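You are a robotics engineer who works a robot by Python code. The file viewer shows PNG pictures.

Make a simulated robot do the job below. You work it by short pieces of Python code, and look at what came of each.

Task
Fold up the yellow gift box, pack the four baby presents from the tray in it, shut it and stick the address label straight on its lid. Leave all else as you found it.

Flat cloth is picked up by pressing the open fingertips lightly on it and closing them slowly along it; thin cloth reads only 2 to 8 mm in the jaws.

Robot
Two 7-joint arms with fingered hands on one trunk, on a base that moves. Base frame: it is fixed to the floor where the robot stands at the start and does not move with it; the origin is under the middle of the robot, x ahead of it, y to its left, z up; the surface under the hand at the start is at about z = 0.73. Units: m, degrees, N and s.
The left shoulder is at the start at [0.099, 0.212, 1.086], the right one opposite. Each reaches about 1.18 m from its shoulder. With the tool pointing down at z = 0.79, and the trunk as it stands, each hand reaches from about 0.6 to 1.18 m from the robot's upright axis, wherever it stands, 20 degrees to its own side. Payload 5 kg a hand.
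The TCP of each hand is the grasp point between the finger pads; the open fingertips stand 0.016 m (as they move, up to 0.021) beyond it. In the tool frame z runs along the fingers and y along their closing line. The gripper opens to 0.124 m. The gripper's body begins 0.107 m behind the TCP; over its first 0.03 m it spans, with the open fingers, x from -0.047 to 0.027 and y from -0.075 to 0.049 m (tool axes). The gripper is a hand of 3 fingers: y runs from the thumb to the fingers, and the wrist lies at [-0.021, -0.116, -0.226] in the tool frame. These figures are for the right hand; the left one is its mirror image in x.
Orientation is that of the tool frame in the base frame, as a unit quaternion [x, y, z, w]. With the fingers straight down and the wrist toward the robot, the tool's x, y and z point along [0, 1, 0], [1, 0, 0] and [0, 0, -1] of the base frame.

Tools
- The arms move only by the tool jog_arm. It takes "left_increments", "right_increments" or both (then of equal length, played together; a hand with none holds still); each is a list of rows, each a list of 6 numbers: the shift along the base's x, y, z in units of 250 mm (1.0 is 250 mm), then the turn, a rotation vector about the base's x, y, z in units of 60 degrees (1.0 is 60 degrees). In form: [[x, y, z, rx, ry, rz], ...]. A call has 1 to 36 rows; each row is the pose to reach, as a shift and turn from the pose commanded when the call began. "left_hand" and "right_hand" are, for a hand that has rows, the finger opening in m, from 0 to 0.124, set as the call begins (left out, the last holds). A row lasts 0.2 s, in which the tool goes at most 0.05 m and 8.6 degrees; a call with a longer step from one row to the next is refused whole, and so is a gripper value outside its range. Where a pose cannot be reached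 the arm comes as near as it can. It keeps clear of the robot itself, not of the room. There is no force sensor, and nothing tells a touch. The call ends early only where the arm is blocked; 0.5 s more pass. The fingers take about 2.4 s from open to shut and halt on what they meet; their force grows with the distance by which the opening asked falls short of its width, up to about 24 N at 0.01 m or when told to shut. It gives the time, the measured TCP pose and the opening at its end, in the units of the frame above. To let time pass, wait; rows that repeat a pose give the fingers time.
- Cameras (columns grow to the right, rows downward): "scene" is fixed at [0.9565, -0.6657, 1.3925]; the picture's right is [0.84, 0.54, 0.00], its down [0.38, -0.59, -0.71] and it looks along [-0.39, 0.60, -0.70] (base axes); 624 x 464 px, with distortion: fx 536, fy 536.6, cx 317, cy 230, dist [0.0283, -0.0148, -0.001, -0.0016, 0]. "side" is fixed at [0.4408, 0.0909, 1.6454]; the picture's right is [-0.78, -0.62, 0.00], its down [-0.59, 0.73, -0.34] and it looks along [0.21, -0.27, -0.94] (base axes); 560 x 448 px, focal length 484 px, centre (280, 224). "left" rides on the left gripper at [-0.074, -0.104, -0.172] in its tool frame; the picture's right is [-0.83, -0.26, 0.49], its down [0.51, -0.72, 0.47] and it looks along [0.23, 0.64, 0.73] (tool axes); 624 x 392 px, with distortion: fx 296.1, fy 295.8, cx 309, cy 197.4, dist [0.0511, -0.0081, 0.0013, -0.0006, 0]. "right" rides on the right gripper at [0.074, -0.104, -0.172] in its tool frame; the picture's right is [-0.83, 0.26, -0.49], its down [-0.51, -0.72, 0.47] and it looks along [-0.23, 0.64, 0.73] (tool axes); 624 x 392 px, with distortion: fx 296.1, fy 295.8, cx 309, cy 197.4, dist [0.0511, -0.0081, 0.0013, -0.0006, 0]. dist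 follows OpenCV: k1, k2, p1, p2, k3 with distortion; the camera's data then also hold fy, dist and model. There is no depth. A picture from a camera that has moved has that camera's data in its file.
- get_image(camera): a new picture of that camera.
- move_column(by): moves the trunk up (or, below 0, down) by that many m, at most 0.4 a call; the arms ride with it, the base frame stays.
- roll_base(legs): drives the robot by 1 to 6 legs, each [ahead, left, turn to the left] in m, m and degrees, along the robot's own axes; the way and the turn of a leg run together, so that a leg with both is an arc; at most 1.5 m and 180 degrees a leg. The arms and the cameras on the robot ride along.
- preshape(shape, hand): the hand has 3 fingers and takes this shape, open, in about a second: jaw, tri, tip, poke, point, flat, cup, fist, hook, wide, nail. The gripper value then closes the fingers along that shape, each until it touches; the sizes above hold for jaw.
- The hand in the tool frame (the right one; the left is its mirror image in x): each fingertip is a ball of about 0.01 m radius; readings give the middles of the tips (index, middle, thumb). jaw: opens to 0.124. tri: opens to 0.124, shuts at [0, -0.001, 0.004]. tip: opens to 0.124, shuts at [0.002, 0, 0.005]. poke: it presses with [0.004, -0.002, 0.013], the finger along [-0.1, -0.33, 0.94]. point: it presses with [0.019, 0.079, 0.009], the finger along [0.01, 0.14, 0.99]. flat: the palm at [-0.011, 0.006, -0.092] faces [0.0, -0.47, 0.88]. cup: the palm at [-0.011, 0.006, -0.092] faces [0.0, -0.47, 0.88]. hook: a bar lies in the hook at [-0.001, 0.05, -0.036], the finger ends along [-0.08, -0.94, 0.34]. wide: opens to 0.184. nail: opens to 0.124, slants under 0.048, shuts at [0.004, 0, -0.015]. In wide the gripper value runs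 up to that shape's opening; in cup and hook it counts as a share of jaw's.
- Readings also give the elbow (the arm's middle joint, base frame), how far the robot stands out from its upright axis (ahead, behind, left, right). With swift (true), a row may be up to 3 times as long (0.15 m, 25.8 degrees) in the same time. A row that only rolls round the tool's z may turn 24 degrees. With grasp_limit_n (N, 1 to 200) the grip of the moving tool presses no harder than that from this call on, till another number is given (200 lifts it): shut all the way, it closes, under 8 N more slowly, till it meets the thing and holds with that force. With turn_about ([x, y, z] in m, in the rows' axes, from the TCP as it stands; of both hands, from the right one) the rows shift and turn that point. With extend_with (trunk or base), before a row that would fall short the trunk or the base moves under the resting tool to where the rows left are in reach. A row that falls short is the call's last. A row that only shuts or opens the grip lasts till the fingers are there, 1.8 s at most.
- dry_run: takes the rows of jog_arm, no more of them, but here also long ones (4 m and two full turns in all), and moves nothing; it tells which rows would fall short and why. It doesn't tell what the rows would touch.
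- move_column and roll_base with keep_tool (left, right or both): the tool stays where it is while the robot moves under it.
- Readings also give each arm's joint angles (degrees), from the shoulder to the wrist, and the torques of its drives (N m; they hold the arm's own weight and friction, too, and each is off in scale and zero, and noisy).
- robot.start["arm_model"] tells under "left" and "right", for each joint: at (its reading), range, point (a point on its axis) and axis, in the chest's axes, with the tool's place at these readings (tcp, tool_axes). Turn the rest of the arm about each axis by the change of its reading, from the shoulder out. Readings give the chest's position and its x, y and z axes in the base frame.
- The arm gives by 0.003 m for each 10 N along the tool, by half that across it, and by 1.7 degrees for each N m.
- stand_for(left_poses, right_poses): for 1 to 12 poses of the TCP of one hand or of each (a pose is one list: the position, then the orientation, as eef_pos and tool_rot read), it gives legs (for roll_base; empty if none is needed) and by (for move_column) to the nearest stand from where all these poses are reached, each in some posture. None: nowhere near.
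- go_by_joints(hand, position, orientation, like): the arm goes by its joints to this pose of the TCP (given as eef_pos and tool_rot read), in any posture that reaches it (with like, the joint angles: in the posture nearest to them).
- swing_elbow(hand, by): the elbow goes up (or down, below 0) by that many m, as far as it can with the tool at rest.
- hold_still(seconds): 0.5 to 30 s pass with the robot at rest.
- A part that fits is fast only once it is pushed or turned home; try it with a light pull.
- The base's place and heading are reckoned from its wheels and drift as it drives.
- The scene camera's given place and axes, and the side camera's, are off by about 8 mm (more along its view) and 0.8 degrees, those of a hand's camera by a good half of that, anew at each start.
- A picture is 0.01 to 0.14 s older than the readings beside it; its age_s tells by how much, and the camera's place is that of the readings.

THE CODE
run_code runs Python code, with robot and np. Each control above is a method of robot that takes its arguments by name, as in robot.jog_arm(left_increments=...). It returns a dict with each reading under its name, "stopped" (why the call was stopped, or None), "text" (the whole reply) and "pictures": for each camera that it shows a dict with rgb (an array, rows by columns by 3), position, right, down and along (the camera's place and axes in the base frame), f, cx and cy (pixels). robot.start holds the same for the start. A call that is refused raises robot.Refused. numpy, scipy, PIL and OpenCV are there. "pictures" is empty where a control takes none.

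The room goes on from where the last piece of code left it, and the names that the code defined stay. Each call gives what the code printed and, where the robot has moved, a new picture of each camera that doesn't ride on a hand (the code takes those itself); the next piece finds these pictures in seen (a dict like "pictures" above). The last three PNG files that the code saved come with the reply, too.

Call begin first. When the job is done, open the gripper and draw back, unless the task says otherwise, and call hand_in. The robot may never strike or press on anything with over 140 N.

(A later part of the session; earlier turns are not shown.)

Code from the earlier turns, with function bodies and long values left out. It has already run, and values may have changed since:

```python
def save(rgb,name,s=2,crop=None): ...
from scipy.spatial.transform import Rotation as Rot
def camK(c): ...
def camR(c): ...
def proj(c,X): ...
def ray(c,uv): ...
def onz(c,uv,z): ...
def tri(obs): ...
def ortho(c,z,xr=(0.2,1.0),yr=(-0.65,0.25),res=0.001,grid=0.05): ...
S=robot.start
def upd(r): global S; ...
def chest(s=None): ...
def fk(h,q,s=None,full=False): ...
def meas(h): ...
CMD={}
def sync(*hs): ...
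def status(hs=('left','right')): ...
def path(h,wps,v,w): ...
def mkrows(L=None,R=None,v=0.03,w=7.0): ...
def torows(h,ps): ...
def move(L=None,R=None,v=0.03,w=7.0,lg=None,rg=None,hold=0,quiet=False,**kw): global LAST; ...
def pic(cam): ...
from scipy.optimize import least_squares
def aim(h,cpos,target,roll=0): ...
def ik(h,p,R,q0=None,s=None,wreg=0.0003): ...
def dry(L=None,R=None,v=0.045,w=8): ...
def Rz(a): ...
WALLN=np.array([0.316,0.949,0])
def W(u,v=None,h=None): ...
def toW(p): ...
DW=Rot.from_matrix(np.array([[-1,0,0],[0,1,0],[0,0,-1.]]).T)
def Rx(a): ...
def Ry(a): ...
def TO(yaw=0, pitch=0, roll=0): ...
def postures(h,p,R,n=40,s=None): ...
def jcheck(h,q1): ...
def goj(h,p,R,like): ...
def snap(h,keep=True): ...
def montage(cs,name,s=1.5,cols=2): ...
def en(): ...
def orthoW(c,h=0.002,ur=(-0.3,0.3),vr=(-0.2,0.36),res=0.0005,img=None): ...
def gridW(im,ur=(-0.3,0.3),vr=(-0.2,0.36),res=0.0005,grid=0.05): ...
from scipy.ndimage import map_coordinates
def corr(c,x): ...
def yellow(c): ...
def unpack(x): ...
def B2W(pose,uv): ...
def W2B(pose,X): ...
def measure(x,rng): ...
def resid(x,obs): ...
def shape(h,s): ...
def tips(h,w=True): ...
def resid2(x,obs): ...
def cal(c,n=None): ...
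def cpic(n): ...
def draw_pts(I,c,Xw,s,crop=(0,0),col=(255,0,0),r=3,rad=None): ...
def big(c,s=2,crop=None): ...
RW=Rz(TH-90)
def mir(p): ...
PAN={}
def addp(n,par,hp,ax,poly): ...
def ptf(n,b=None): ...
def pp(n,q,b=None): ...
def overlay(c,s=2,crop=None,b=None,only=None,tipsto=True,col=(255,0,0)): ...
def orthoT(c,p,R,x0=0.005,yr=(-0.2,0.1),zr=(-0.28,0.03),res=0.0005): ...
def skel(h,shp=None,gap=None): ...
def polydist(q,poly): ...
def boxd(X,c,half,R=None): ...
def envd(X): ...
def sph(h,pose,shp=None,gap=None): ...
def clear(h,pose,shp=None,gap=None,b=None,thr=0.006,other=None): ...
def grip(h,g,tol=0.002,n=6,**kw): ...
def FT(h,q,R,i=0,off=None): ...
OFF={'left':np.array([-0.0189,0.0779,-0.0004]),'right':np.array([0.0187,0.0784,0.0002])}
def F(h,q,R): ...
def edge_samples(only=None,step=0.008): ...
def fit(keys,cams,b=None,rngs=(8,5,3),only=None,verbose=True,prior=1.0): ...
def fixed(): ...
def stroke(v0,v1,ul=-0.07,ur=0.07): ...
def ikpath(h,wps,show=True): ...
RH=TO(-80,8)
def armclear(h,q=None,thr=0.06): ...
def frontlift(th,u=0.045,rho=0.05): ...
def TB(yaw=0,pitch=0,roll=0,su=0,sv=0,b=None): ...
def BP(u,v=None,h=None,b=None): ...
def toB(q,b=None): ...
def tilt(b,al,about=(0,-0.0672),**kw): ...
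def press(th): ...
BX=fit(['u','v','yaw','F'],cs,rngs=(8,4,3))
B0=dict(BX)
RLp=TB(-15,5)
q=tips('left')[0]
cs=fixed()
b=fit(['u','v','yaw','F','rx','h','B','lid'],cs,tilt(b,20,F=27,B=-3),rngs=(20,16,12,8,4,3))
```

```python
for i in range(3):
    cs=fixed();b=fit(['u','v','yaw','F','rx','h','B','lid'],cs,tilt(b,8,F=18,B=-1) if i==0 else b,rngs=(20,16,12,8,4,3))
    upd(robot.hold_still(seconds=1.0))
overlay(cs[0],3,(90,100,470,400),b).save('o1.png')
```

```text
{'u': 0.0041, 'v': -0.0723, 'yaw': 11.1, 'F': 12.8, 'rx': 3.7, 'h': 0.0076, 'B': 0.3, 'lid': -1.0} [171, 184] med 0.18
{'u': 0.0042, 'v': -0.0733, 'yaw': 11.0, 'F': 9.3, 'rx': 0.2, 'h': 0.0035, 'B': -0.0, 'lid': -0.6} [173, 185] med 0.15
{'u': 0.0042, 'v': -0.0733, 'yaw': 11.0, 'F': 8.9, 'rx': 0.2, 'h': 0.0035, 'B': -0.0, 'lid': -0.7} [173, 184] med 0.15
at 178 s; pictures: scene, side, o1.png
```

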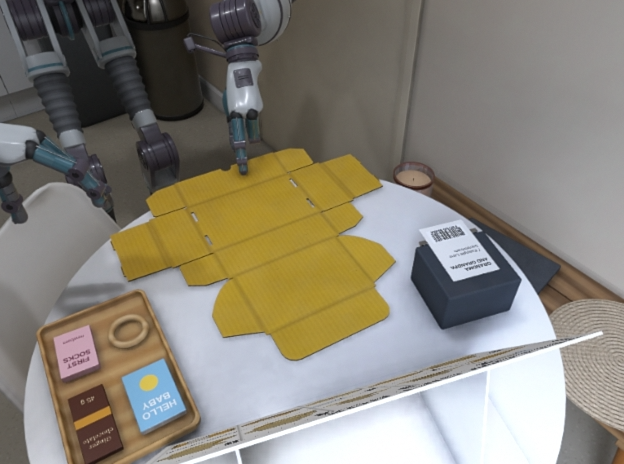

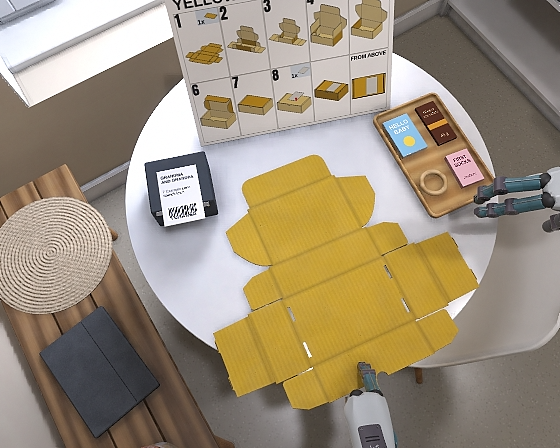

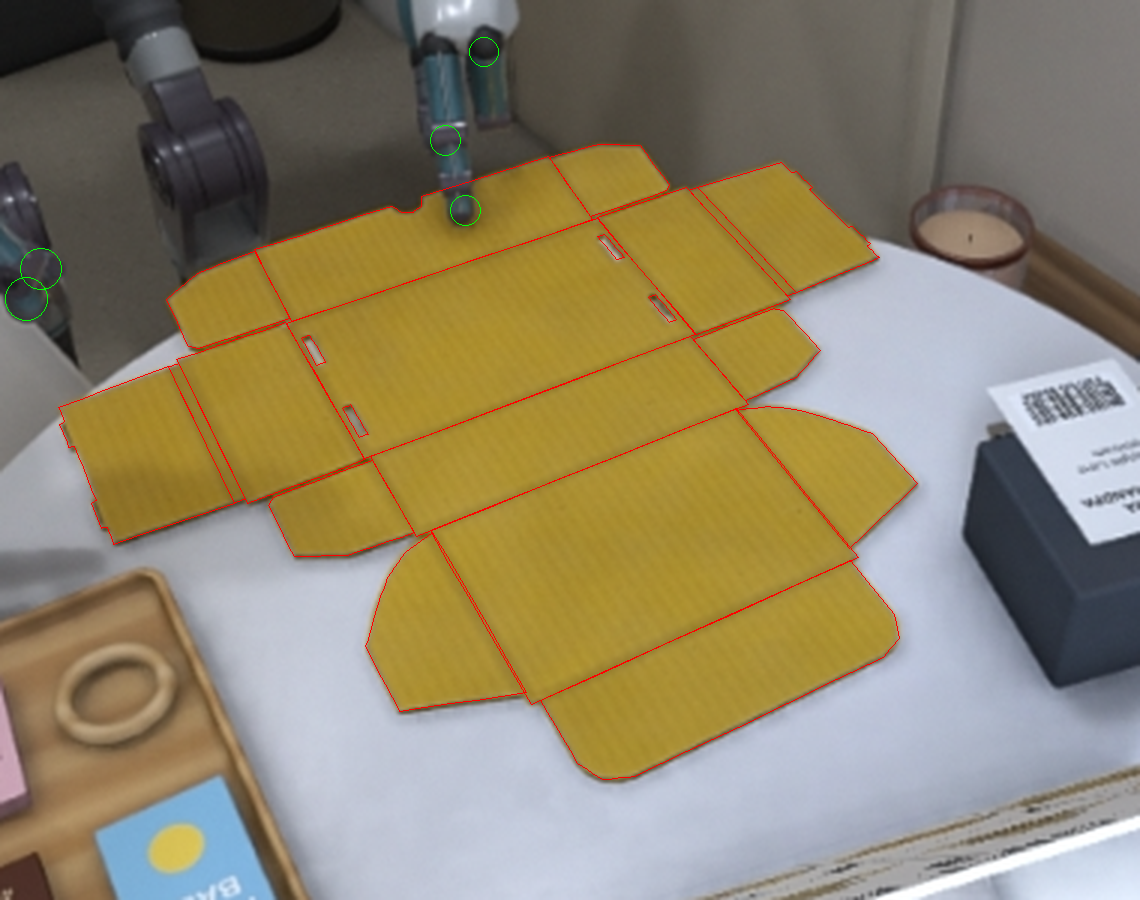

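```python
q=tips('left')[0]
move(L=[F('left',[q[0]-0.005,q[1]+0.02,0.075],RLp)],v=0.008,hold=2)
cs=fixed();BX=fit(['u','v','yaw','F'],cs,dict(BX,u=0.004,v=-0.073,F=30),rngs=(16,12,8,4,3))
upd(robot.hold_still(seconds=3.0))
cs=fixed();BX=fit(['u','v','yaw','F'],cs)
for g in(0.124,0.08):
  for yw,pt,su in((70,65,10),(70,75,10),(55,70,10),(85,70,10)):
    R=TB(yw,pt,su=su);off=skel('right','jaw',g)[1][[i for i,n in enumerate(skel('right','jaw',g)[0]) if n=='thb3'][-1],:3]
    ps=FT('right',BP(0.12,0.21,0.025),R,off=off);q,e,a=ik('right',*ps)
    print(g,yw,pt,clear('right',ps,'jaw',g,tilt(BX,10),thr=0.03),np.round(q),round(e,3),armclear('right',q,0.1))
```

```text
left p [0.3399 0.017  0.8005] err mm [-0.4 -2.7  2.7] rot err [ 0.  -0.  -0.2] gap 0.0 point q [30.8, 41.4, -18.4, 132.4, 26.0, -74.8, 25.4] elb [0.0816, 0.503, 0.8675]
{'u': 0.0041, 'v': -0.0736, 'yaw': 11.0, 'F': 17.3} [178, 187] med 0.24
{'u': 0.0041, 'v': -0.0736, 'yaw': 11.0, 'F': 17.3} [178, 187] med 0.24
0.124 70 65 {'table': ('wrist', 2.3), 'tray': ('wrist', -19.7), 'chair': ('wrist', -8.5), 'lid': ('thb3', 21.4), 'wR': ('thb2', -11.7), 'iR': ('cam', 2.5)} [  97.   13. -120.   32.   55.   72.   34.] 0.0 {'table': 0.011, 'tray': -0.011, 'chair': -0.025}
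0.124 70 75 {'table': ('wrist', -37.3), 'tray': ('wrist', -59.3), 'chair': ('wrist', -12.4), 'lid': ('thb3', 21.4), 'wR': ('thb2', -12.4), 'iR': ('cam', 2.4)} [  90.    4. -121.   10.   60.   87.   41.] 0.003 {'table': -0.027, 'tray': -0.049, 'chair': -0.053}
0.124 55 70 {'table': ('wrist', -27.0), 'tray': ('wrist', -48.7), 'chair': ('wrist', -9.7), 'lid': ('thb3', 21.4), 'wR': ('thb2', -13.7), 'sR': ('cam', 24.8), 'tR': ('cam', 18.3), 'iR': ('cam', -21.7)} [  94.   20. -111.   47.   64.   64.   15.] 0.0 {'table': -0.019, 'tray': -0.04, 'chair': -0.053}
0.124 85 70 {'table': ('wrist', -7.1), 'tray': ('wrist', -29.1), 'chair': ('wrist', 11.5), 'lid': ('thb3', 21.4), 'wR': ('thb2', -13.7)} [  93.    4. -127.    9.   53.   90.   49.] 0.023 {'table': 0.019, 'tray': -0.003, 'chair': -0.019}
0.08 70 65 {'table': ('wrist', -17.3), 'tray': ('wrist', -39.3), 'chair': ('wrist', -17.1), 'lid': ('thb3', 21.4), 'wR': ('thb2', -12.9), 'iR': ('cam', 1.3)} [  95.   11. -121.   26.   55.   75.   36.] 0.0 {'table': -0.009, 'tray': -0.031, 'chair': -0.044}
0.08 70 75 {'table': ('wrist', -58.1), 'tray': ('wrist', -68.0), 'chair': ('wrist', -17.4), 'lid': ('thb3', 21.4), 'wR': ('thb2', -5.1), 'iR': ('cam', 20.2)} [  89.    4. -120.    9.   60.   87.   40.] 0.01 {'table': -0.041, 'tray': -0.06, 'chair': -0.067}
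0.08 55 70 {'table': ('wrist', -47.6), 'tray': ('wrist', -63.5), 'chair': ('wrist', -16.3), 'lid': ('thb3', 21.4), 'eBR': ('thb1', 25.6), 'wR': ('thb2', -9.0), 'tR': ('cam', 28.4), 'iR': ('cam', -5.0)} [  92.   18. -111.   43.   64.   66.   16.] 0.0 {'table': -0.039, 'tray': -0.056, 'chair': -0.067}
0.08 85 70 {'table': ('wrist', -27.0), 'tray': ('wrist', -49.0), 'chair': ('wrist', 8.7), 'lid': ('thb3', 21.4), 'wR': ('thb2', -7.6)} [  92.    5. -126.    9.   52.   90.   48.] 0.03 {'table': 0.005, 'tray': -0.017, 'chair': -0.034}
at 188 s; pictures: scene, side
```

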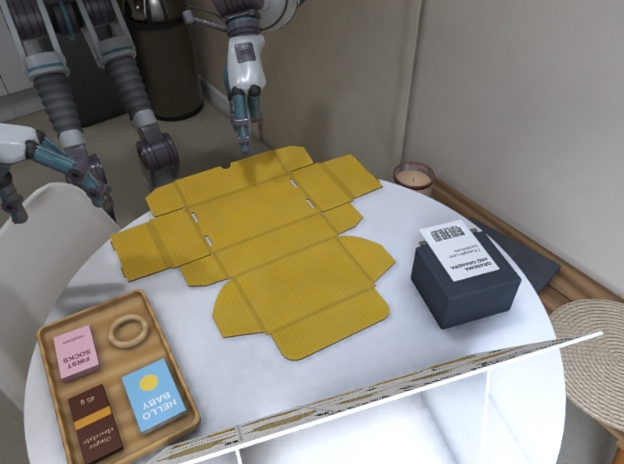

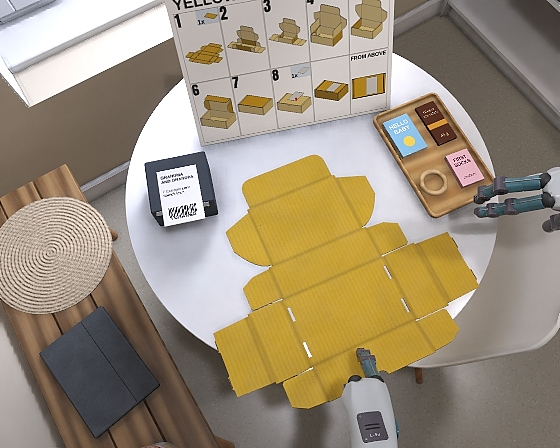

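```python
shape('right','point');upd(robot.hold_still(seconds=0.8));print(S['right_fingertips'])
B0=dict(BX)
RH=TB(-100,8)
hold_pose=F('left',BP(-0.03,0.108,0.006),RH)
def baselift(al,Fa=27,rho=0.05):
    b=tilt(B0,-al,about=(0,0.0672),B=al,F=Fa);q=pp('F',[-0.03,-0.0672-rho,-0.0115],b);th=al+Fa
    pit=np.interp(th,[0,30,60,90,135],[58,54,42,28,15])
    return F('right',q,TB(15,pit)),b
wps=[]
for al,Fa in((0,5),(0,17),(0,27),(10,27),(20,27),(30,27),(45,27),(60,27),(70,27),(80,27),(90,27)):
    ps,b=baselift(al,Fa);wps.append(ps)
    print(al,Fa,clear('right',ps,b=dict(b,F=max(Fa,17)),other=(hold_pose,)),{k:v for k,v in clear('left',hold_pose,b=b,thr=0.015).items() if k not in('table','B')})
for q in ikpath('right',wps[::2]): print(armclear('right',q,0.1))
for q in ikpath('left',[hold_pose]): print(armclear('left',q,0.1))
```

```text
point 0.0 [[0.0192, 0.079, 0.0009], [-0.0138, -0.0092, -0.0658], [0.0257, 0.041, -0.0316]] None
[[0.0184, 0.0719, 0.0026], [-0.014, -0.0098, -0.069], [0.0227, 0.037, -0.0316]]
0 5 {'table': ('idx3', 2.5)} {}
0 17 {'table': ('idx3', 4.6), 'F': ('idx2', -2.9)} {}
0 27 {'F': ('idx3', -1.4)} {}
10 27 {'F': ('idx3', -1.3)} {}
20 27 {'F': ('idx3', -1.1)} {}
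30 27 {'F': ('idx3', -1.0)} {}
45 27 {'F': ('idx3', -0.7)} {}
60 27 {'F': ('idx3', -0.5)} {}
70 27 {'F': ('idx3', -0.3)} {}
80 27 {'F': ('idx3', -0.0)} {}
90 27 {'F': ('idx3', 0.2)} {'iL': ('cam', 10.7)}
   [  76.   17. -120.   98.  124.   92.  -63.] 0.0 0.0 [ 0.51 -0.29  0.18] -0.37
   [  78.   19. -119.  103.  128.   92.  -66.] 0.0 0.0 [ 0.52 -0.28  0.19] -0.38
   [  84.   22. -114.  114.  140.   90.  -74.] 0.0 0.0 [ 0.54 -0.25  0.23] -0.41
   [  92.   24. -106.  122.  162.   86.  -82.] 0.0 0.0 [ 0.55 -0.22  0.29] -0.43
   [  39.   -5.  -34.  118.  163.   70. -163.] 0.1 0.1 [ 0.39 -0.54  0.04] -0.17
   [  44.  -14.  -26.  110.  163.   74. -171.] 4.0 2.1 [ 0.31 -0.51  0.07] -0.11
{'chair': 0.028}
{'chair': 0.031}
{'chair': 0.053}
{}
{}
{}
   [  84.   13.  -11.   30.   60.  -98. -105.] 0.1 0.0 [-0.13 -0.35  0.27] 0.25
{}
at 192 s; pictures: scene, side
```

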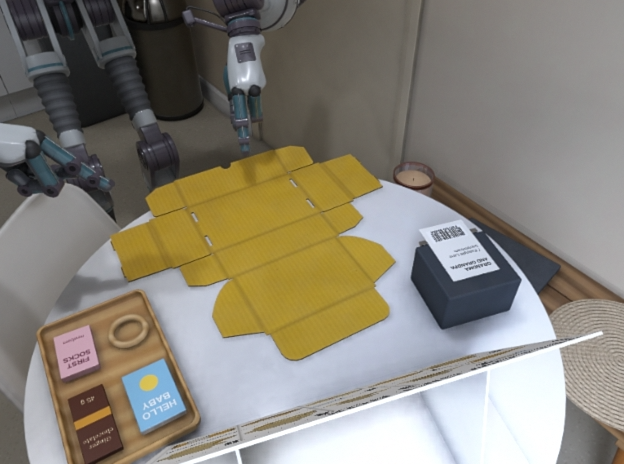

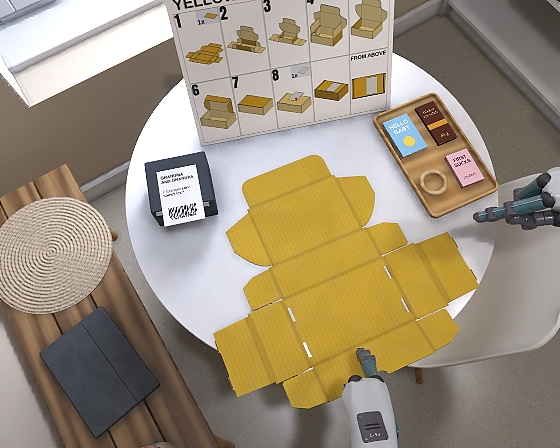

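```python
def ikpath(h,wps,show=True):
    q=np.array(S[h+'_joint angles']);out=[];p0,R0=CMD[h]
    for p,R in wps:
        rv=(R*R0.inv()).as_rotvec();n=max(1,int(max(np.linalg.norm(p-p0)/0.06,np.linalg.norm(rv)/0.3)))
        for k in range(1,n+1): q,e,a=ik(h,p0+(p-p0)*k/n,Rot.from_rotvec(rv*k/n)*R0,q)
        p0,R0=p,R;el=fk(h,q,full=True)[2][3]
        if show: print('  ',np.round(q),round(e*1000,1),round(a,1),toW(el).round(2),armclear(h,q))
        out.append(q)
    return out
def setoff(*hs):
    for h in hs or('left','right'): OFF[h]=np.array(S[h+'_fingertips'][0])
RH=TB(-92,8)
hold_pose=F('left',BP(-0.03,0.11,0.006),RH)
print(clear('left',hold_pose,b=baselift(80)[1],thr=0.02))
wl=[F('left',BP(-0.04,0.02,0.10),TB(-50,8)),F('left',BP(-0.03,0.11,0.03),RH)]
wr=[F('right',[0.16,-0.14,0.16],TO(45,20)),F('right',[0.05,-0.24,0.07],TB(15,40))]
ikpath('left',wl);ikpath('right',wr)
move(L=wl,R=wr);setoff();print(OFF,armclear('left'),armclear('right'))
move(L=[F('left',BP(-0.03,0.11,0.006),RH)],v=0.006,hold=1);print(tips('left')[0])
move(R=[F('right',BP(-0.02,-0.165,0.0),TB(15,56))]);print(tips('right')[0],armclear('right'),S['right_fingertips'])
```

```text
{'table': ('idx3', -3.1), 'B': ('idx3', -5.8), 'lid': ('idx3', 16.0), 'iL': ('cam', 9.3)}
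   [ 50.  42. -19. 105.  68. -68. -26.] 0.0 0.0 [-0.28 -0.63  0.18] {}
   [ 80.  23. -29.  46.  81. -91. -89.] 0.0 0.0 [-0.18 -0.4   0.25] {}
   [ 108.   58. -111.  136.    5.  -48.   81.] 0.0 0.0 [ 0.79 -0.3   0.44] {}
   [  76.   29. -111.  125.  -41.  -91.   98.] 0.0 0.0 [ 0.61 -0.29  0.2 ] {}
left p [ 0.6115 -0.0774  0.7498] err mm [ 1.8 -2.2  1. ] rot err [-0.3 -0.3 -0.1] gap 0.0 point q [81.2, 25.0, -35.8, 45.8, 87.4, -87.5, -89.2] elb [0.3099, 0.2513, 0.9885]
right p [ 0.2241 -0.0492  0.7485] err mm [ 2.   0.3 -1.3] rot err [ 0.2  0.1 -0. ] gap 0.0 point q [69.5, 30.6, -103.7, 125.3, -43.2, -86.8, 92.9] elb [-0.1361, -0.4413, 0.9018]
{'left': array([-0.0193,  0.0781, -0.0005]), 'right': array([0.0174, 0.0723, 0.0044])} {} {}
left p [ 0.6112 -0.077   0.7282] err mm [ 1.  -1.8  3.6] rot err [-0.9  0.  -0.1] gap 0.0 point q [81.2, 23.7, -35.5, 41.8, 87.4, -86.9, -92.5] elb [0.3073, 0.2425, 0.9912]
[-0.0442  0.0302  0.0098]
right p [ 0.2619 -0.0238  0.6736] err mm [2.4 1.4 1.1] rot err [ 0.1  0.  -0.3] gap 0.0 point q [64.8, 23.0, -108.2, 104.0, -64.4, -86.3, 107.3] elb [-0.1233, -0.3809, 0.8625]
[ 0.0137 -0.2382  0.0011] {} [[0.0174, 0.0723, 0.0044], [-0.014, -0.0098, -0.069], [0.0227, 0.037, -0.0316]]
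at 199 s; pictures: scene, side
```

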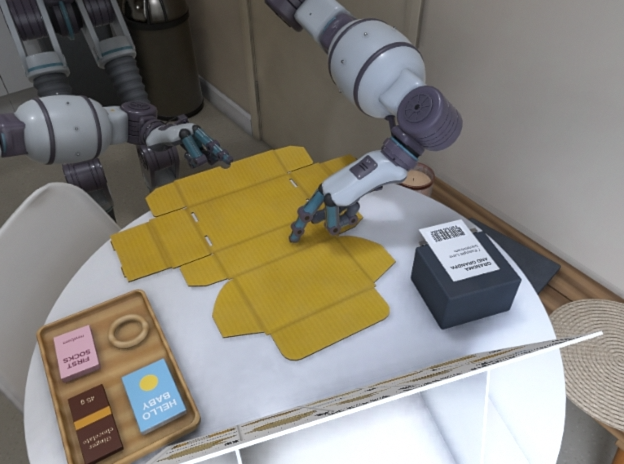

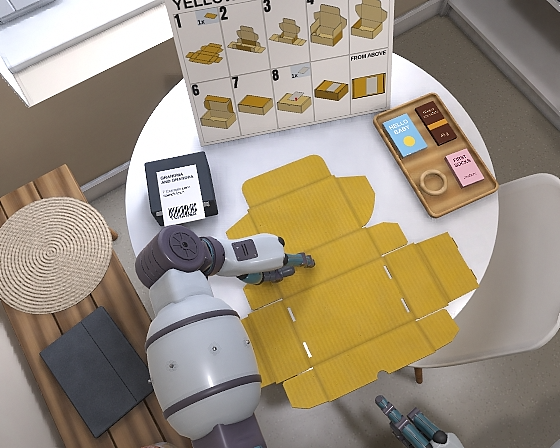

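```python
def armclear(h,q=None,thr=0.06,b=None):
    q=S[h+'_joint angles'] if q is None else q
    pts=fk(h,q,full=True)[2];el=pts[3];wr=pts[5];t=np.linspace(0,1,16)[:,None]
    X=toW(np.vstack([el+(wr-el)*t,pts[1]+(el-pts[1])*t]));r=np.r_[np.interp(t[:,0],[0,0.15,0.3,0.5,0.7,0.8,1],[.08,.06,.06,.085,.075,.045,.05]),np.full(16,0.095)]
    D=envd(X)
    for n in PAN:
        R,t_=ptf(n,b);q_=(X-t_)@R; D[n]=np.hypot(polydist(q_[:,:2],PAN[n]['poly']),q_[:,2])+0.03
    out={k:round(float((d-r).min()-(0.03 if k in PAN else 0)),3) for k,d in D.items() if (d-r).min()<thr}
    if el@WALLN>0.56: out['wall']=round(float(0.73-0.095-el@WALLN),3)
    return out
for al in(30,45,60,70,80): print(al,armclear('left',b=baselift(al)[1],thr=0.08))
c=seen['side'];c=cal(c,'side');I=big(c,2);pts=fk('left',S['left_joint angles'],full=True)[2];t=np.linspace(0,1,16)[:,None]
for X,r in zip(toW(pts[3]+(pts[5]-pts[3])*t),np.interp(t[:,0],[0,0.15,0.3,0.5,0.7,0.8,1],[.08,.06,.06,.085,.075,.045,.05])): draw_pts(I,c,X,2,rad=r)
nm,X,r=sph('left',meas('left'))
for a,b_ in zip(X,r): draw_pts(I,c,a,2,rad=b_,col=(0,255,0))
I.save('o1.png')
```

```text
30 {}
45 {'eFL': 0.036}
60 {'eFL': 0.022, 'iL': 0.033}
70 {'eFL': 0.019, 'sL': 0.043, 'tL': 0.042, 'iL': 0.024}
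80 {'eFL': 0.027, 'sL': 0.042, 'tL': 0.041, 'iL': 0.023}
at 199 s; pictures: o1.png
```

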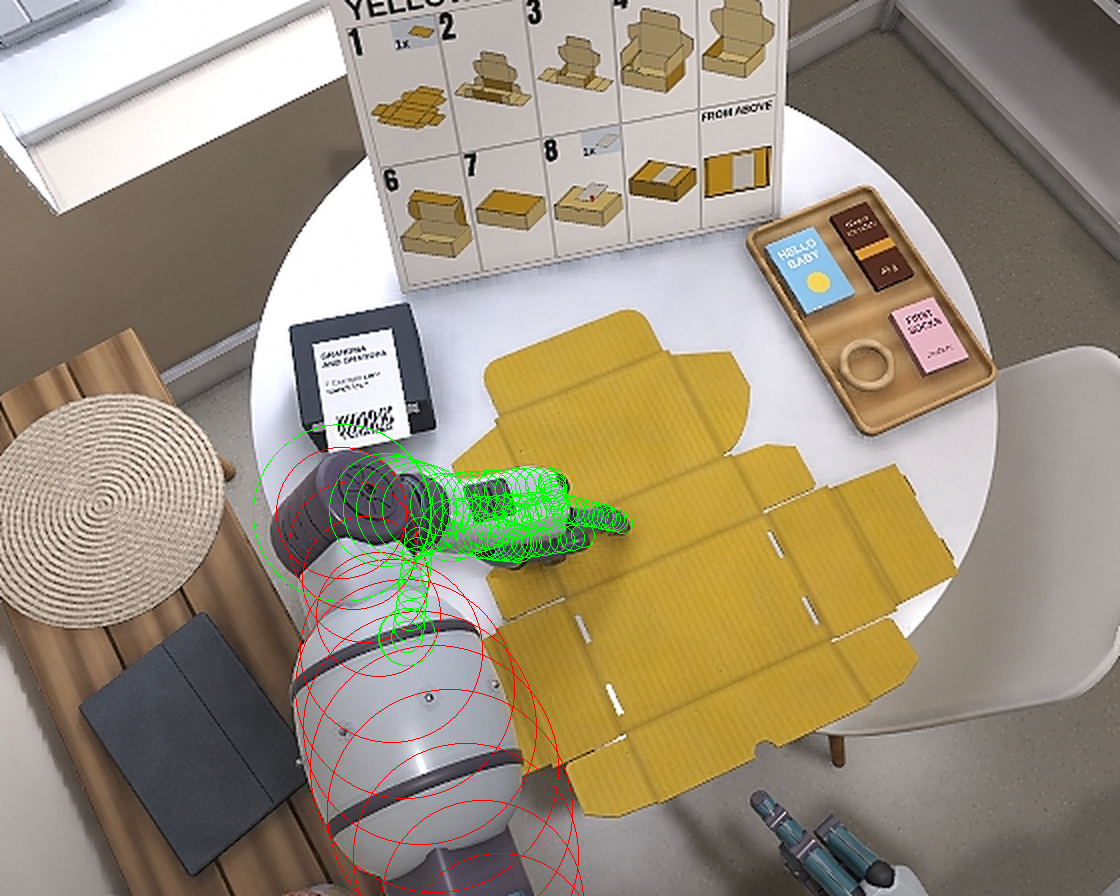

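```python
move(R=[F('right',BP(-0.03,-0.15,-0.012),TB(15,58)),F('right',BP(-0.03,-0.125,-0.008),TB(15,58))],v=0.01,quiet=True)
move(R=[baselift(al,Fa)[0] for al,Fa in((0,22),(0,30),(5,30),(10,30),(20,30),(30,30),(40,30))],v=0.008,w=4,hold=1)
cs=fixed();b=fit(['u','v','yaw','F','rx','h','B','lid'],cs,baselift(40,30)[1],rngs=(16,12,8,4,3))
overlay(cs[0],3,(90,60,470,400),b).save('o1.png');print(tips('left')[0],tips('right')[0],pp('base',(0,0.0672),b))
```

```text
right p [ 0.3392 -0.0579  0.8215] err mm [0.6 1.1 0.9] rot err [-0.  -0.  -0.2] gap 0.0 point q [78.3, 25.8, -93.8, 121.4, -25.2, -82.7, 86.8] elb [-0.0662, -0.44, 0.9442]
{'u': 0.0017, 'v': -0.0638, 'yaw': 10.8, 'F': 43.1, 'rx': -27.5, 'h': 0.0523, 'B': 12.6, 'lid': 14.6} [148, 142] med 0.25
[-0.0452  0.0324  0.0124] [-0.0161 -0.1411  0.1386] [-0.0095 -0.0053  0.0212]
at 206 s; pictures: scene, side, o1.png
```

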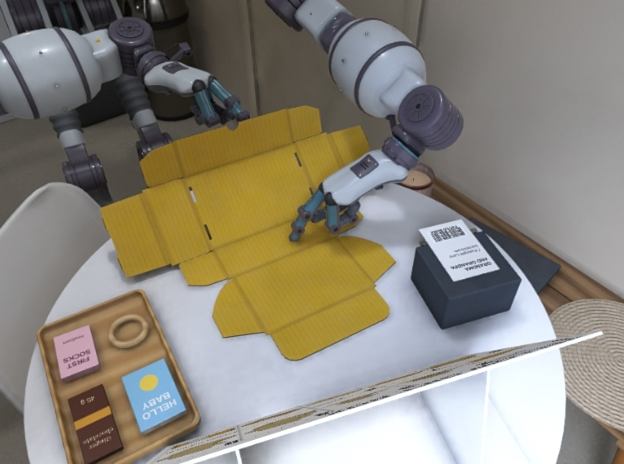

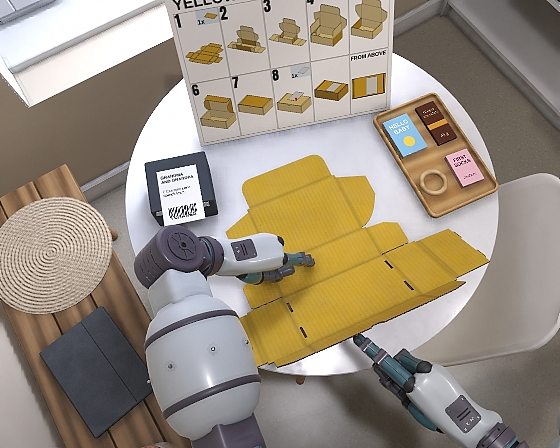

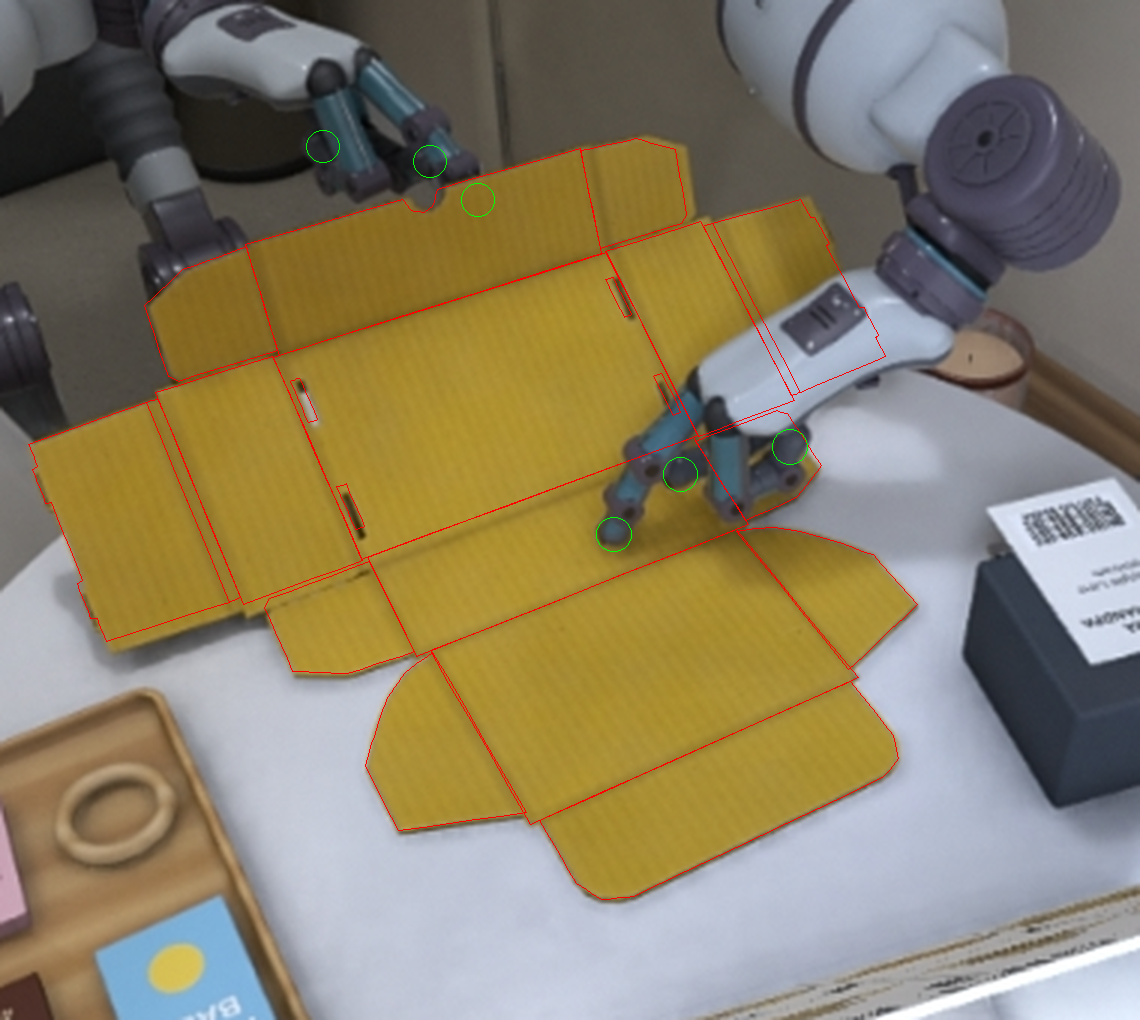

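```python
import inspect
def fit(keys,cams,b=None,rngs=(8,5,3),only=None,verbose=True,prior=1.0,extra=None,pts_obs=None):
    b=dict(b or BX);ES=edge_samples(only);pn=np.array([e[0] for e in ES]);Q=np.array([e[1] for e in ES]);Dq=np.array([e[2] for e in ES]);Nq=np.array([e[3] for e in ES])
    sc=np.array([0.001 if k in('u','v','h') else 1.0 for k in keys]);x0=np.array([b[k] for k in keys])
    def pts(bb,A):
        X=np.zeros_like(A)
        for n in set(pn): m=pn==n;X[m]=pp(n,A[m],bb)
        return X
    YM=[yellow(c) for c in cams]
    HS=[sph(h,meas(h)) for h in('left','right')];HX=W(np.vstack([s[1] for s in HS]));HR=np.concatenate([s[2] for s in HS])
    for rng in rngs:
        Xb=pts(b,Q);X=W(Xb);X2=W(pts(b,Q+Dq*0.002));X3=W(pts(b,Q+Nq*0.002));obs=[];Xo=pts(b,Q+Nq*0.004)
        for c,(Y,M) in zip(cams,YM):
            uv=proj(c,X);t=proj(c,X2)-uv;o=proj(c,X3)-uv;n=np.c_[t[:,1],-t[:,0]];n/=np.linalg.norm(n,axis=1,keepdims=True)+1e-9
            sg=(n*o).sum(1);n*=np.sign(sg)[:,None]
            D=X-c['position'];Ln=np.linalg.norm(D,axis=1);D/=Ln[:,None];E=HX-c['position'];tt=D@E.T
            dd=np.sqrt(np.maximum((E*E).sum(1)[None]-tt*tt,0));occ=((dd<HR+0.006)&(tt>0.03)&(tt<Ln[:,None]+0.02)).any(1)
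            cw=toW(c['position'])
            for m in PAN:   # keep only silhouette edges
                R,t_=ptf(m,b);a=(cw-t_)@R;d=(Xo-t_)@R-a
                with np.errstate(divide='ignore',invalid='ignore'): q=a+d*(-a[2]/d[:,2])[:,None]
                occ|=(polydist(np.nan_to_num(q[:,:2],nan=9,posinf=9,neginf=9),PAN[m]['poly'])==0)&(-a[2]/d[:,2]>0)
            ds=np.arange(-rng,rng+0.01,0.25);ob=[]
            for k in np.where(~occ&(np.abs(sg)>0.15))[0]:
                q=uv[k]+n[k]*ds[:,None]
                if q.min()<1 or q[:,0].max()>Y.shape[1]-2 or q[:,1].max()>Y.shape[0]-2: continue
                y=map_coordinates(Y,q.T[::-1],order=1)
                if y[:3].min()<33 or y[-1]>20: continue
                j=np.where(y>=20)[0][-1]; i0=max(0,j-12);th=(y[i0:j+1].max()+y[-3:].mean())/2
                j=np.where(y>=th)[0][-1]
                if j>=len(y)-1: continue
                f=(y[j]-th)/(y[j]-y[j+1]);ob.append((k,*(q[j]*(1-f)+q[j+1]*f),*n[k]))
            obs.append(np.array(ob).reshape(-1,5))
        def res(z):
            bb=dict(b,**dict(zip(keys,x0+z*sc)));X=W(pts(bb,Q))
            r=[((proj(c,X[ob[:,0].astype(int)])-ob[:,1:3])*ob[:,3:]).sum(1) for c,ob in zip(cams,obs) if len(ob)]+[z*0.02*prior]
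            if extra: r.append(np.tile(np.ravel(extra(bb))*1000,8))
            if pts_obs: r.append(np.tile(np.concatenate([proj(c,W(pp(n_,q_,bb)))[0]-np.array(uv_) for c,n_,q_,uv_ in pts_obs]),3))
            return np.concatenate(r)
        o=least_squares(res,(np.array([b[k] for k in keys])-x0)/sc,loss='cauchy',f_scale=max(0.7,rng/3))
        b.update(zip(keys,[float(a) for a in x0+o.x*sc]))
    if verbose: print({k:round(b[k],4 if k in('u','v','h') else 1) for k in keys},[len(x) for x in obs],'med',round(float(np.median(np.abs(o.fun))),2))
    return b
lidflat=lambda bb:pp('lid',[(-.09,.1365),(.09,.1365),(.09,.266)],bb)[:,2]-0.0025
cs=fixed();b=fit(['u','v','yaw','F','rx','h','B','lid'],cs,baselift(36,40)[1],rngs=(12,8,6,4,3),extra=lidflat)
overlay(cs[0],3,(90,60,470,400),b).save('o1.png');print(tips('left')[0],tips('right')[0],pp('base',(0,0.0672),b))
overlay(cpic('left'),2,b=b).save('o2.png')
```

```text
{'u': 0.0012, 'v': -0.0584, 'yaw': 11.0, 'F': 35.7, 'rx': -38.3, 'h': 0.0515, 'B': 32.3, 'lid': 6.0} [174, 150] med 0.14
[-0.0452  0.0324  0.0124] [-0.0161 -0.1411  0.1386] [-0.0089 -0.0067  0.0098]
at 206 s; pictures: o1.png, o2.png
```

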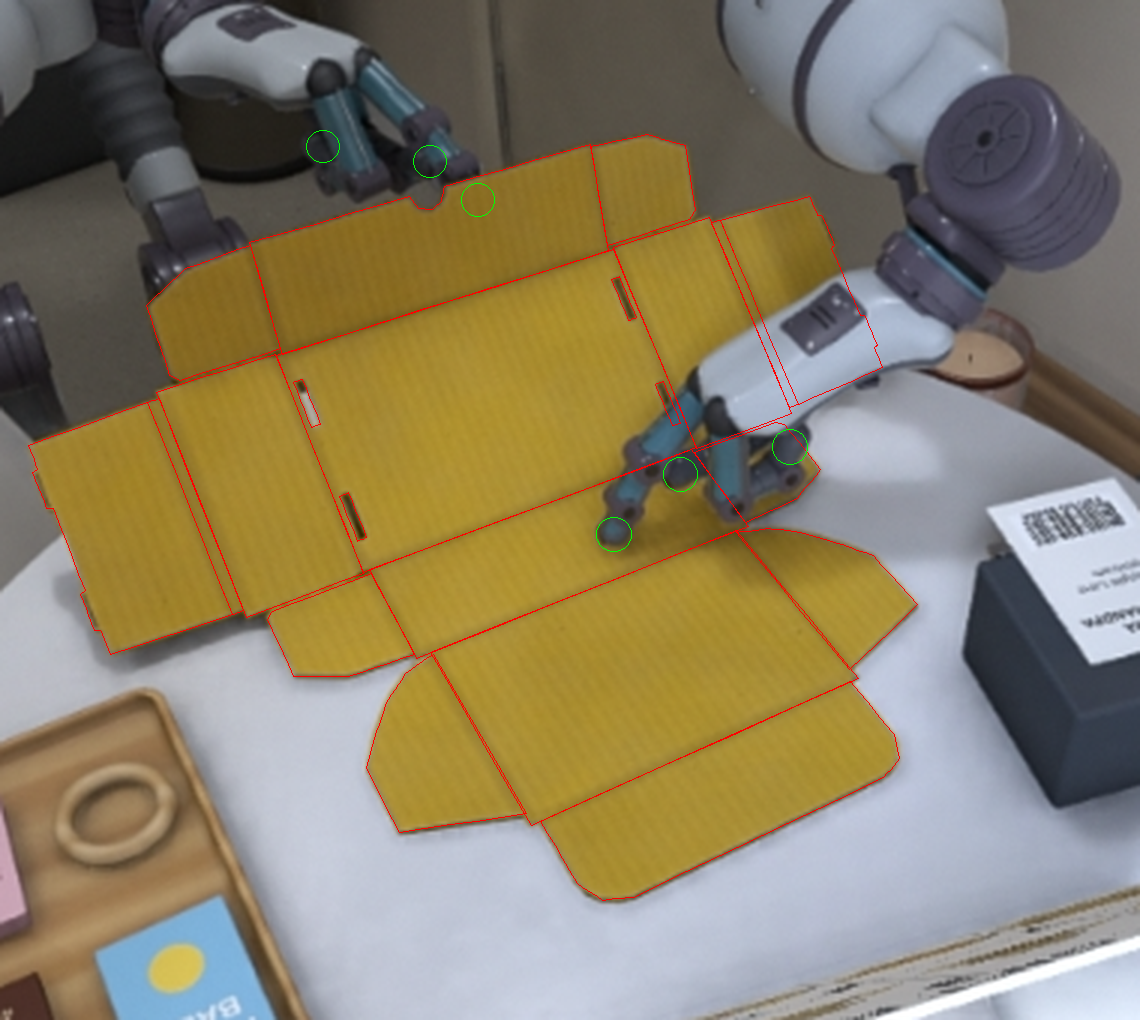

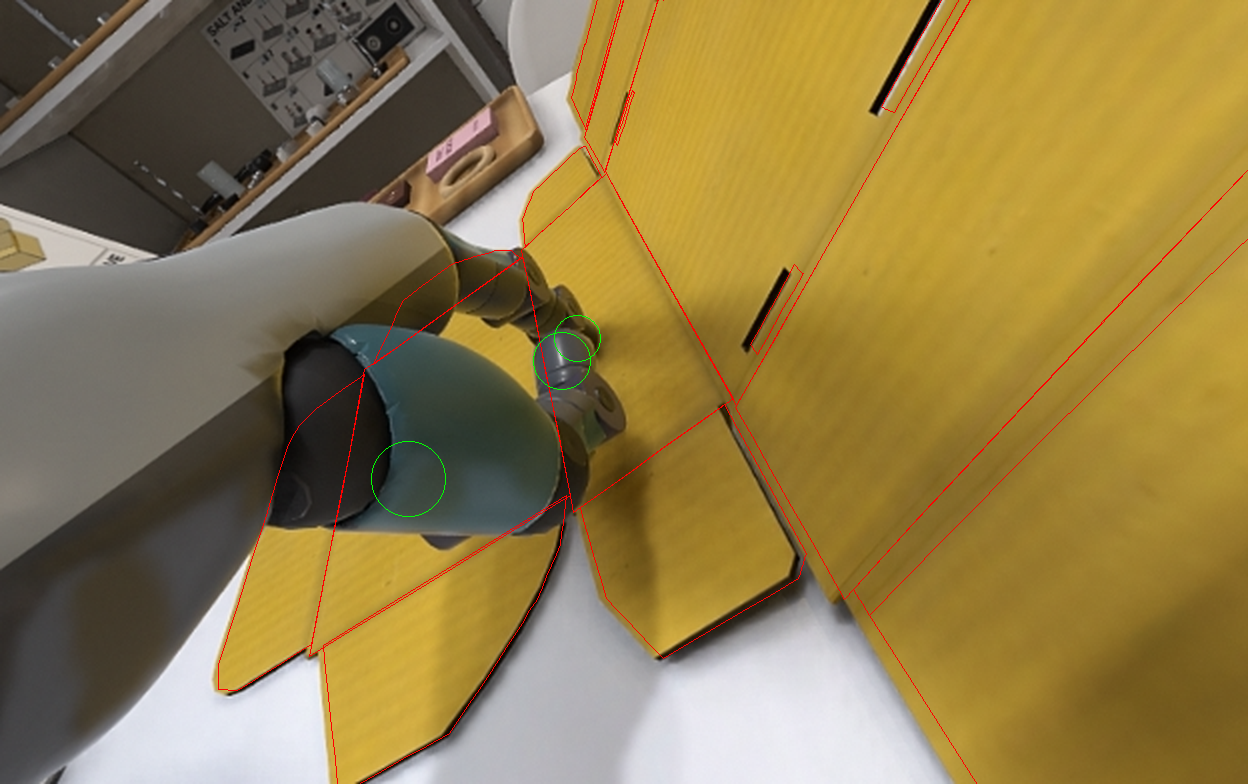

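```python
move(L=[F('left',BP(-0.03,0.11,0.004,B0),RH)],v=0.003,quiet=True)
for al in(60,78): print(clear('left',meas('left'),b=baselift(al,38)[1],thr=0.02),armclear('left',b=baselift(al,38)[1]),clear('right',baselift(al,38)[0],b=baselift(al,38)[1],other=(meas('left'),)))
move(R=[baselift(al,Fa)[0] for al,Fa in((45,36),(55,37),(65,38),(72,38),(78,38))],v=0.008,w=4,hold=3)
cs=fixed();b=fit(['u','v','yaw','F','rx','h','B','lid'],cs,baselift(77,38)[1],rngs=(12,8,6,4,3),extra=lidflat)
overlay(cs[0],3,(90,40,470,400),b).save('o1.png');print(tips('left')[0],tips('right')[0],pp('base',(0,0.0672),b))
overlay(cpic('left'),2,b=b).save('o2.png')
```

```text
{'table': ('idx3', 2.8), 'B': ('idx3', 0.1), 'lid': ('idx3', 15.0)} {'eFL': 0.024} {'F': ('idx3', -2.5)}
{'table': ('idx3', 2.8), 'B': ('idx3', 0.1), 'lid': ('idx3', 15.0), 'iL': ('cam', 13.2)} {'iL': 0.021} {'F': ('idx3', -0.5)}
right p [ 0.4322 -0.1095  0.8926] err mm [ 0.5 -0.4  0.8] rot err [ 0.  -0.3 -0.1] gap 0.0 point q [90.3, 24.4, -81.5, 113.5, 10.7, -78.1, 74.3] elb [-0.0066, -0.4513, 1.0216]
{'u': -0.0065, 'v': -0.0206, 'yaw': 10.9, 'F': 36.1, 'rx': -78.5, 'h': 0.066, 'B': 80.4, 'lid': -1.7} [170, 128] med 0.17
[-0.0458  0.0296  0.0103] [-0.0378 -0.0262  0.1891] [-0.0091 -0.0075  0.0002]
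at 212 s; pictures: scene, side, o1.png, o2.png
```

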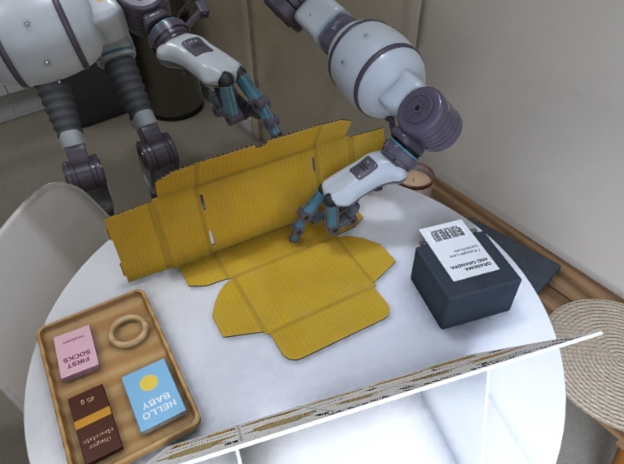

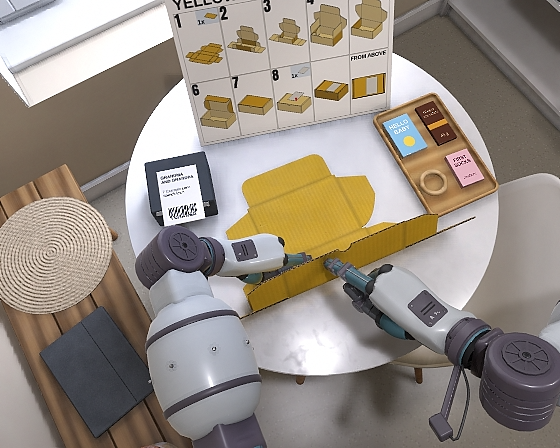

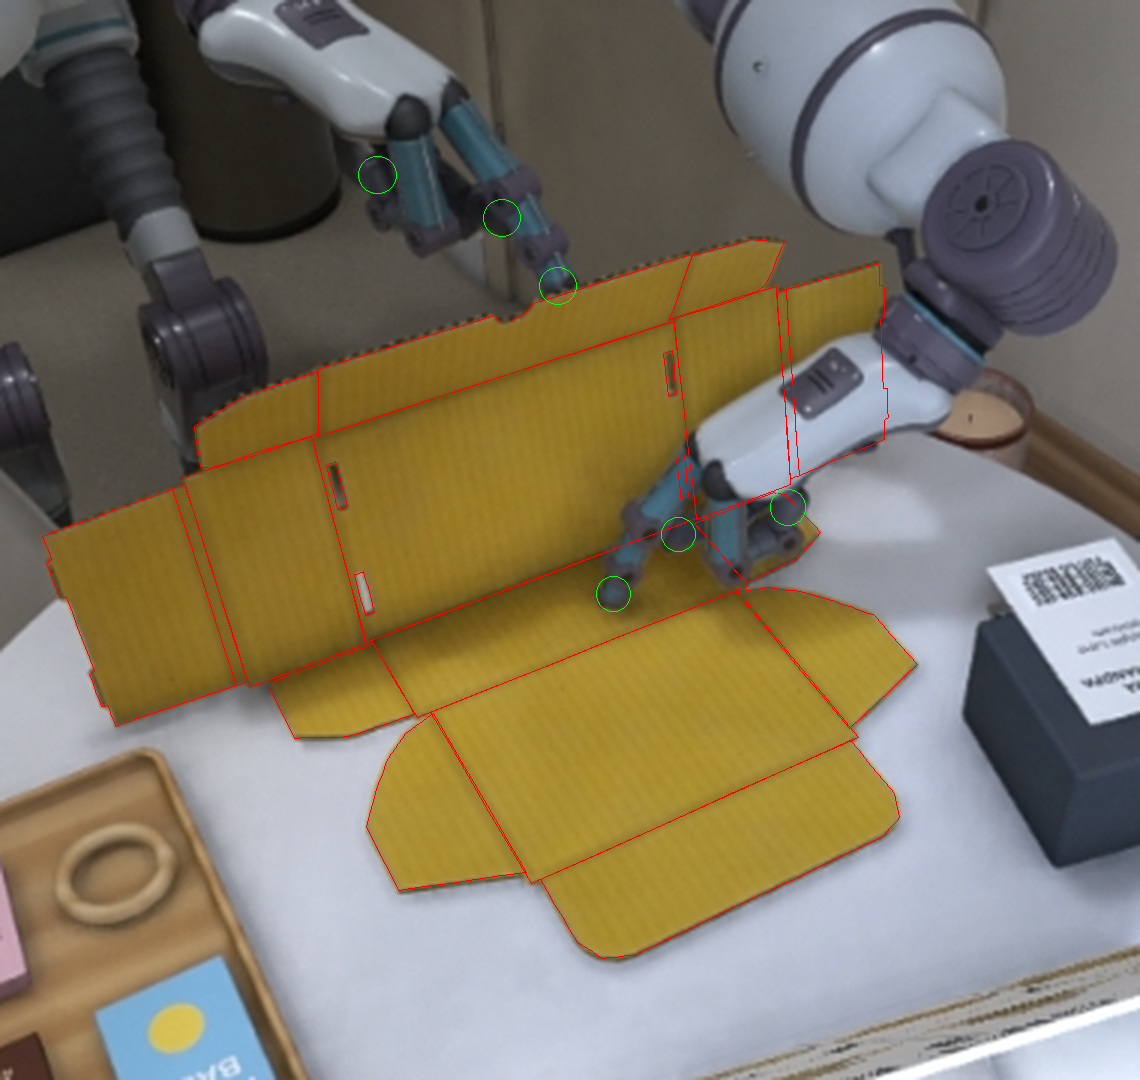

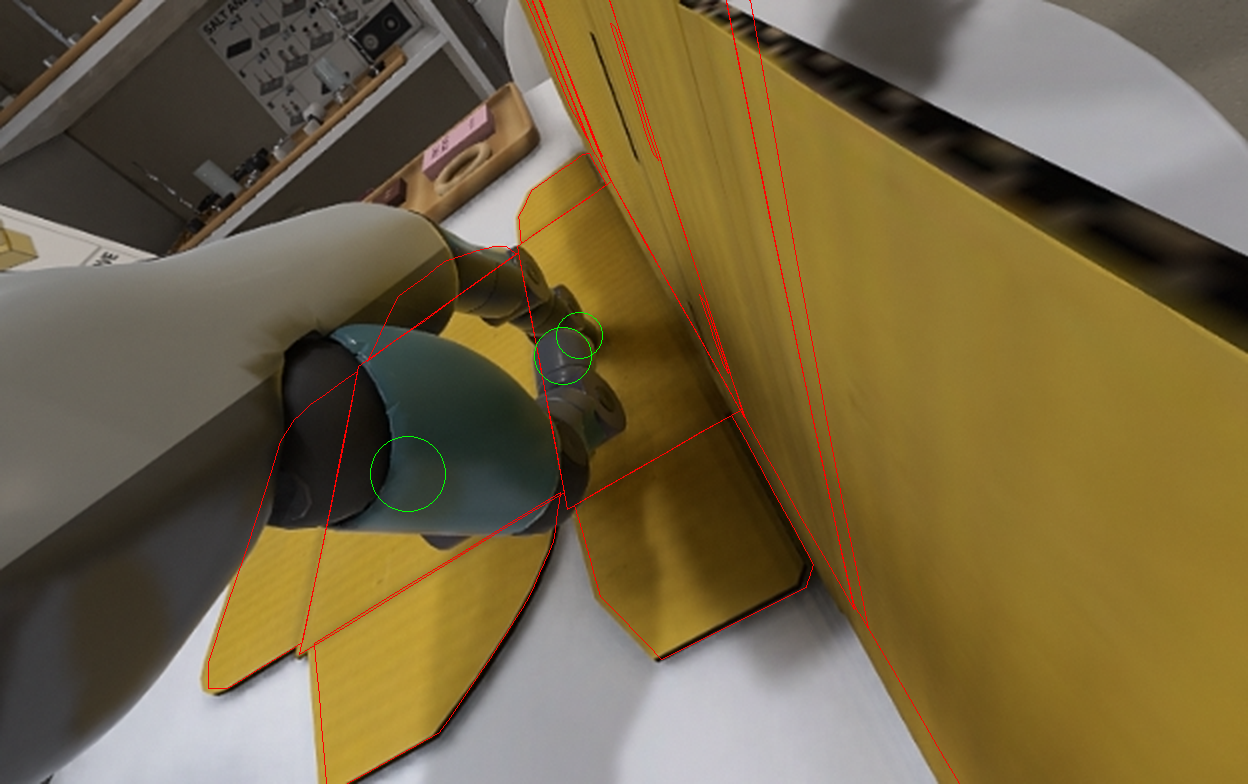

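```python
upd(robot.hold_still(seconds=10.0))
cs=fixed();b=fit(['u','v','yaw','F','rx','h','B','lid'],cs,b,rngs=(6,4,3),extra=lidflat)
move(R=[baselift(al,Fa)[0] for al,Fa in((70,30),(60,25),(50,15),(42,5))],v=0.012,w=4,hold=2,quiet=True)
cs=fixed();b=fit(['u','v','yaw','F','rx','h','B','lid'],cs,baselift(55,22)[1],rngs=(20,12,8,6,4,3),extra=lidflat)
upd(robot.hold_still(seconds=2.0))
cs=fixed();b=fit(['u','v','yaw','F','rx','h','B','lid'],cs,b,rngs=(8,6,4,3),extra=lidflat)
overlay(cs[0],3,(90,40,470,400),b).save('o1.png');print(clear('right',meas('right'),b=b,thr=0.05))
```

```text
{'u': -0.0068, 'v': -0.0196, 'yaw': 10.9, 'F': 33.3, 'rx': -79.4, 'h': 0.066, 'B': 81.5, 'lid': -1.9} [170, 127] med 0.17
{'u': -0.0016, 'v': -0.044, 'yaw': 11.0, 'F': 26.3, 'rx': -56.0, 'h': 0.0581, 'B': 56.1, 'lid': -0.0} [178, 158] med 0.22
{'u': -0.0016, 'v': -0.0441, 'yaw': 11.0, 'F': 26.3, 'rx': -55.9, 'h': 0.0581, 'B': 56.0, 'lid': -0.0} [178, 158] med 0.23
{}
at 228 s; pictures: scene, side, o1.png
```

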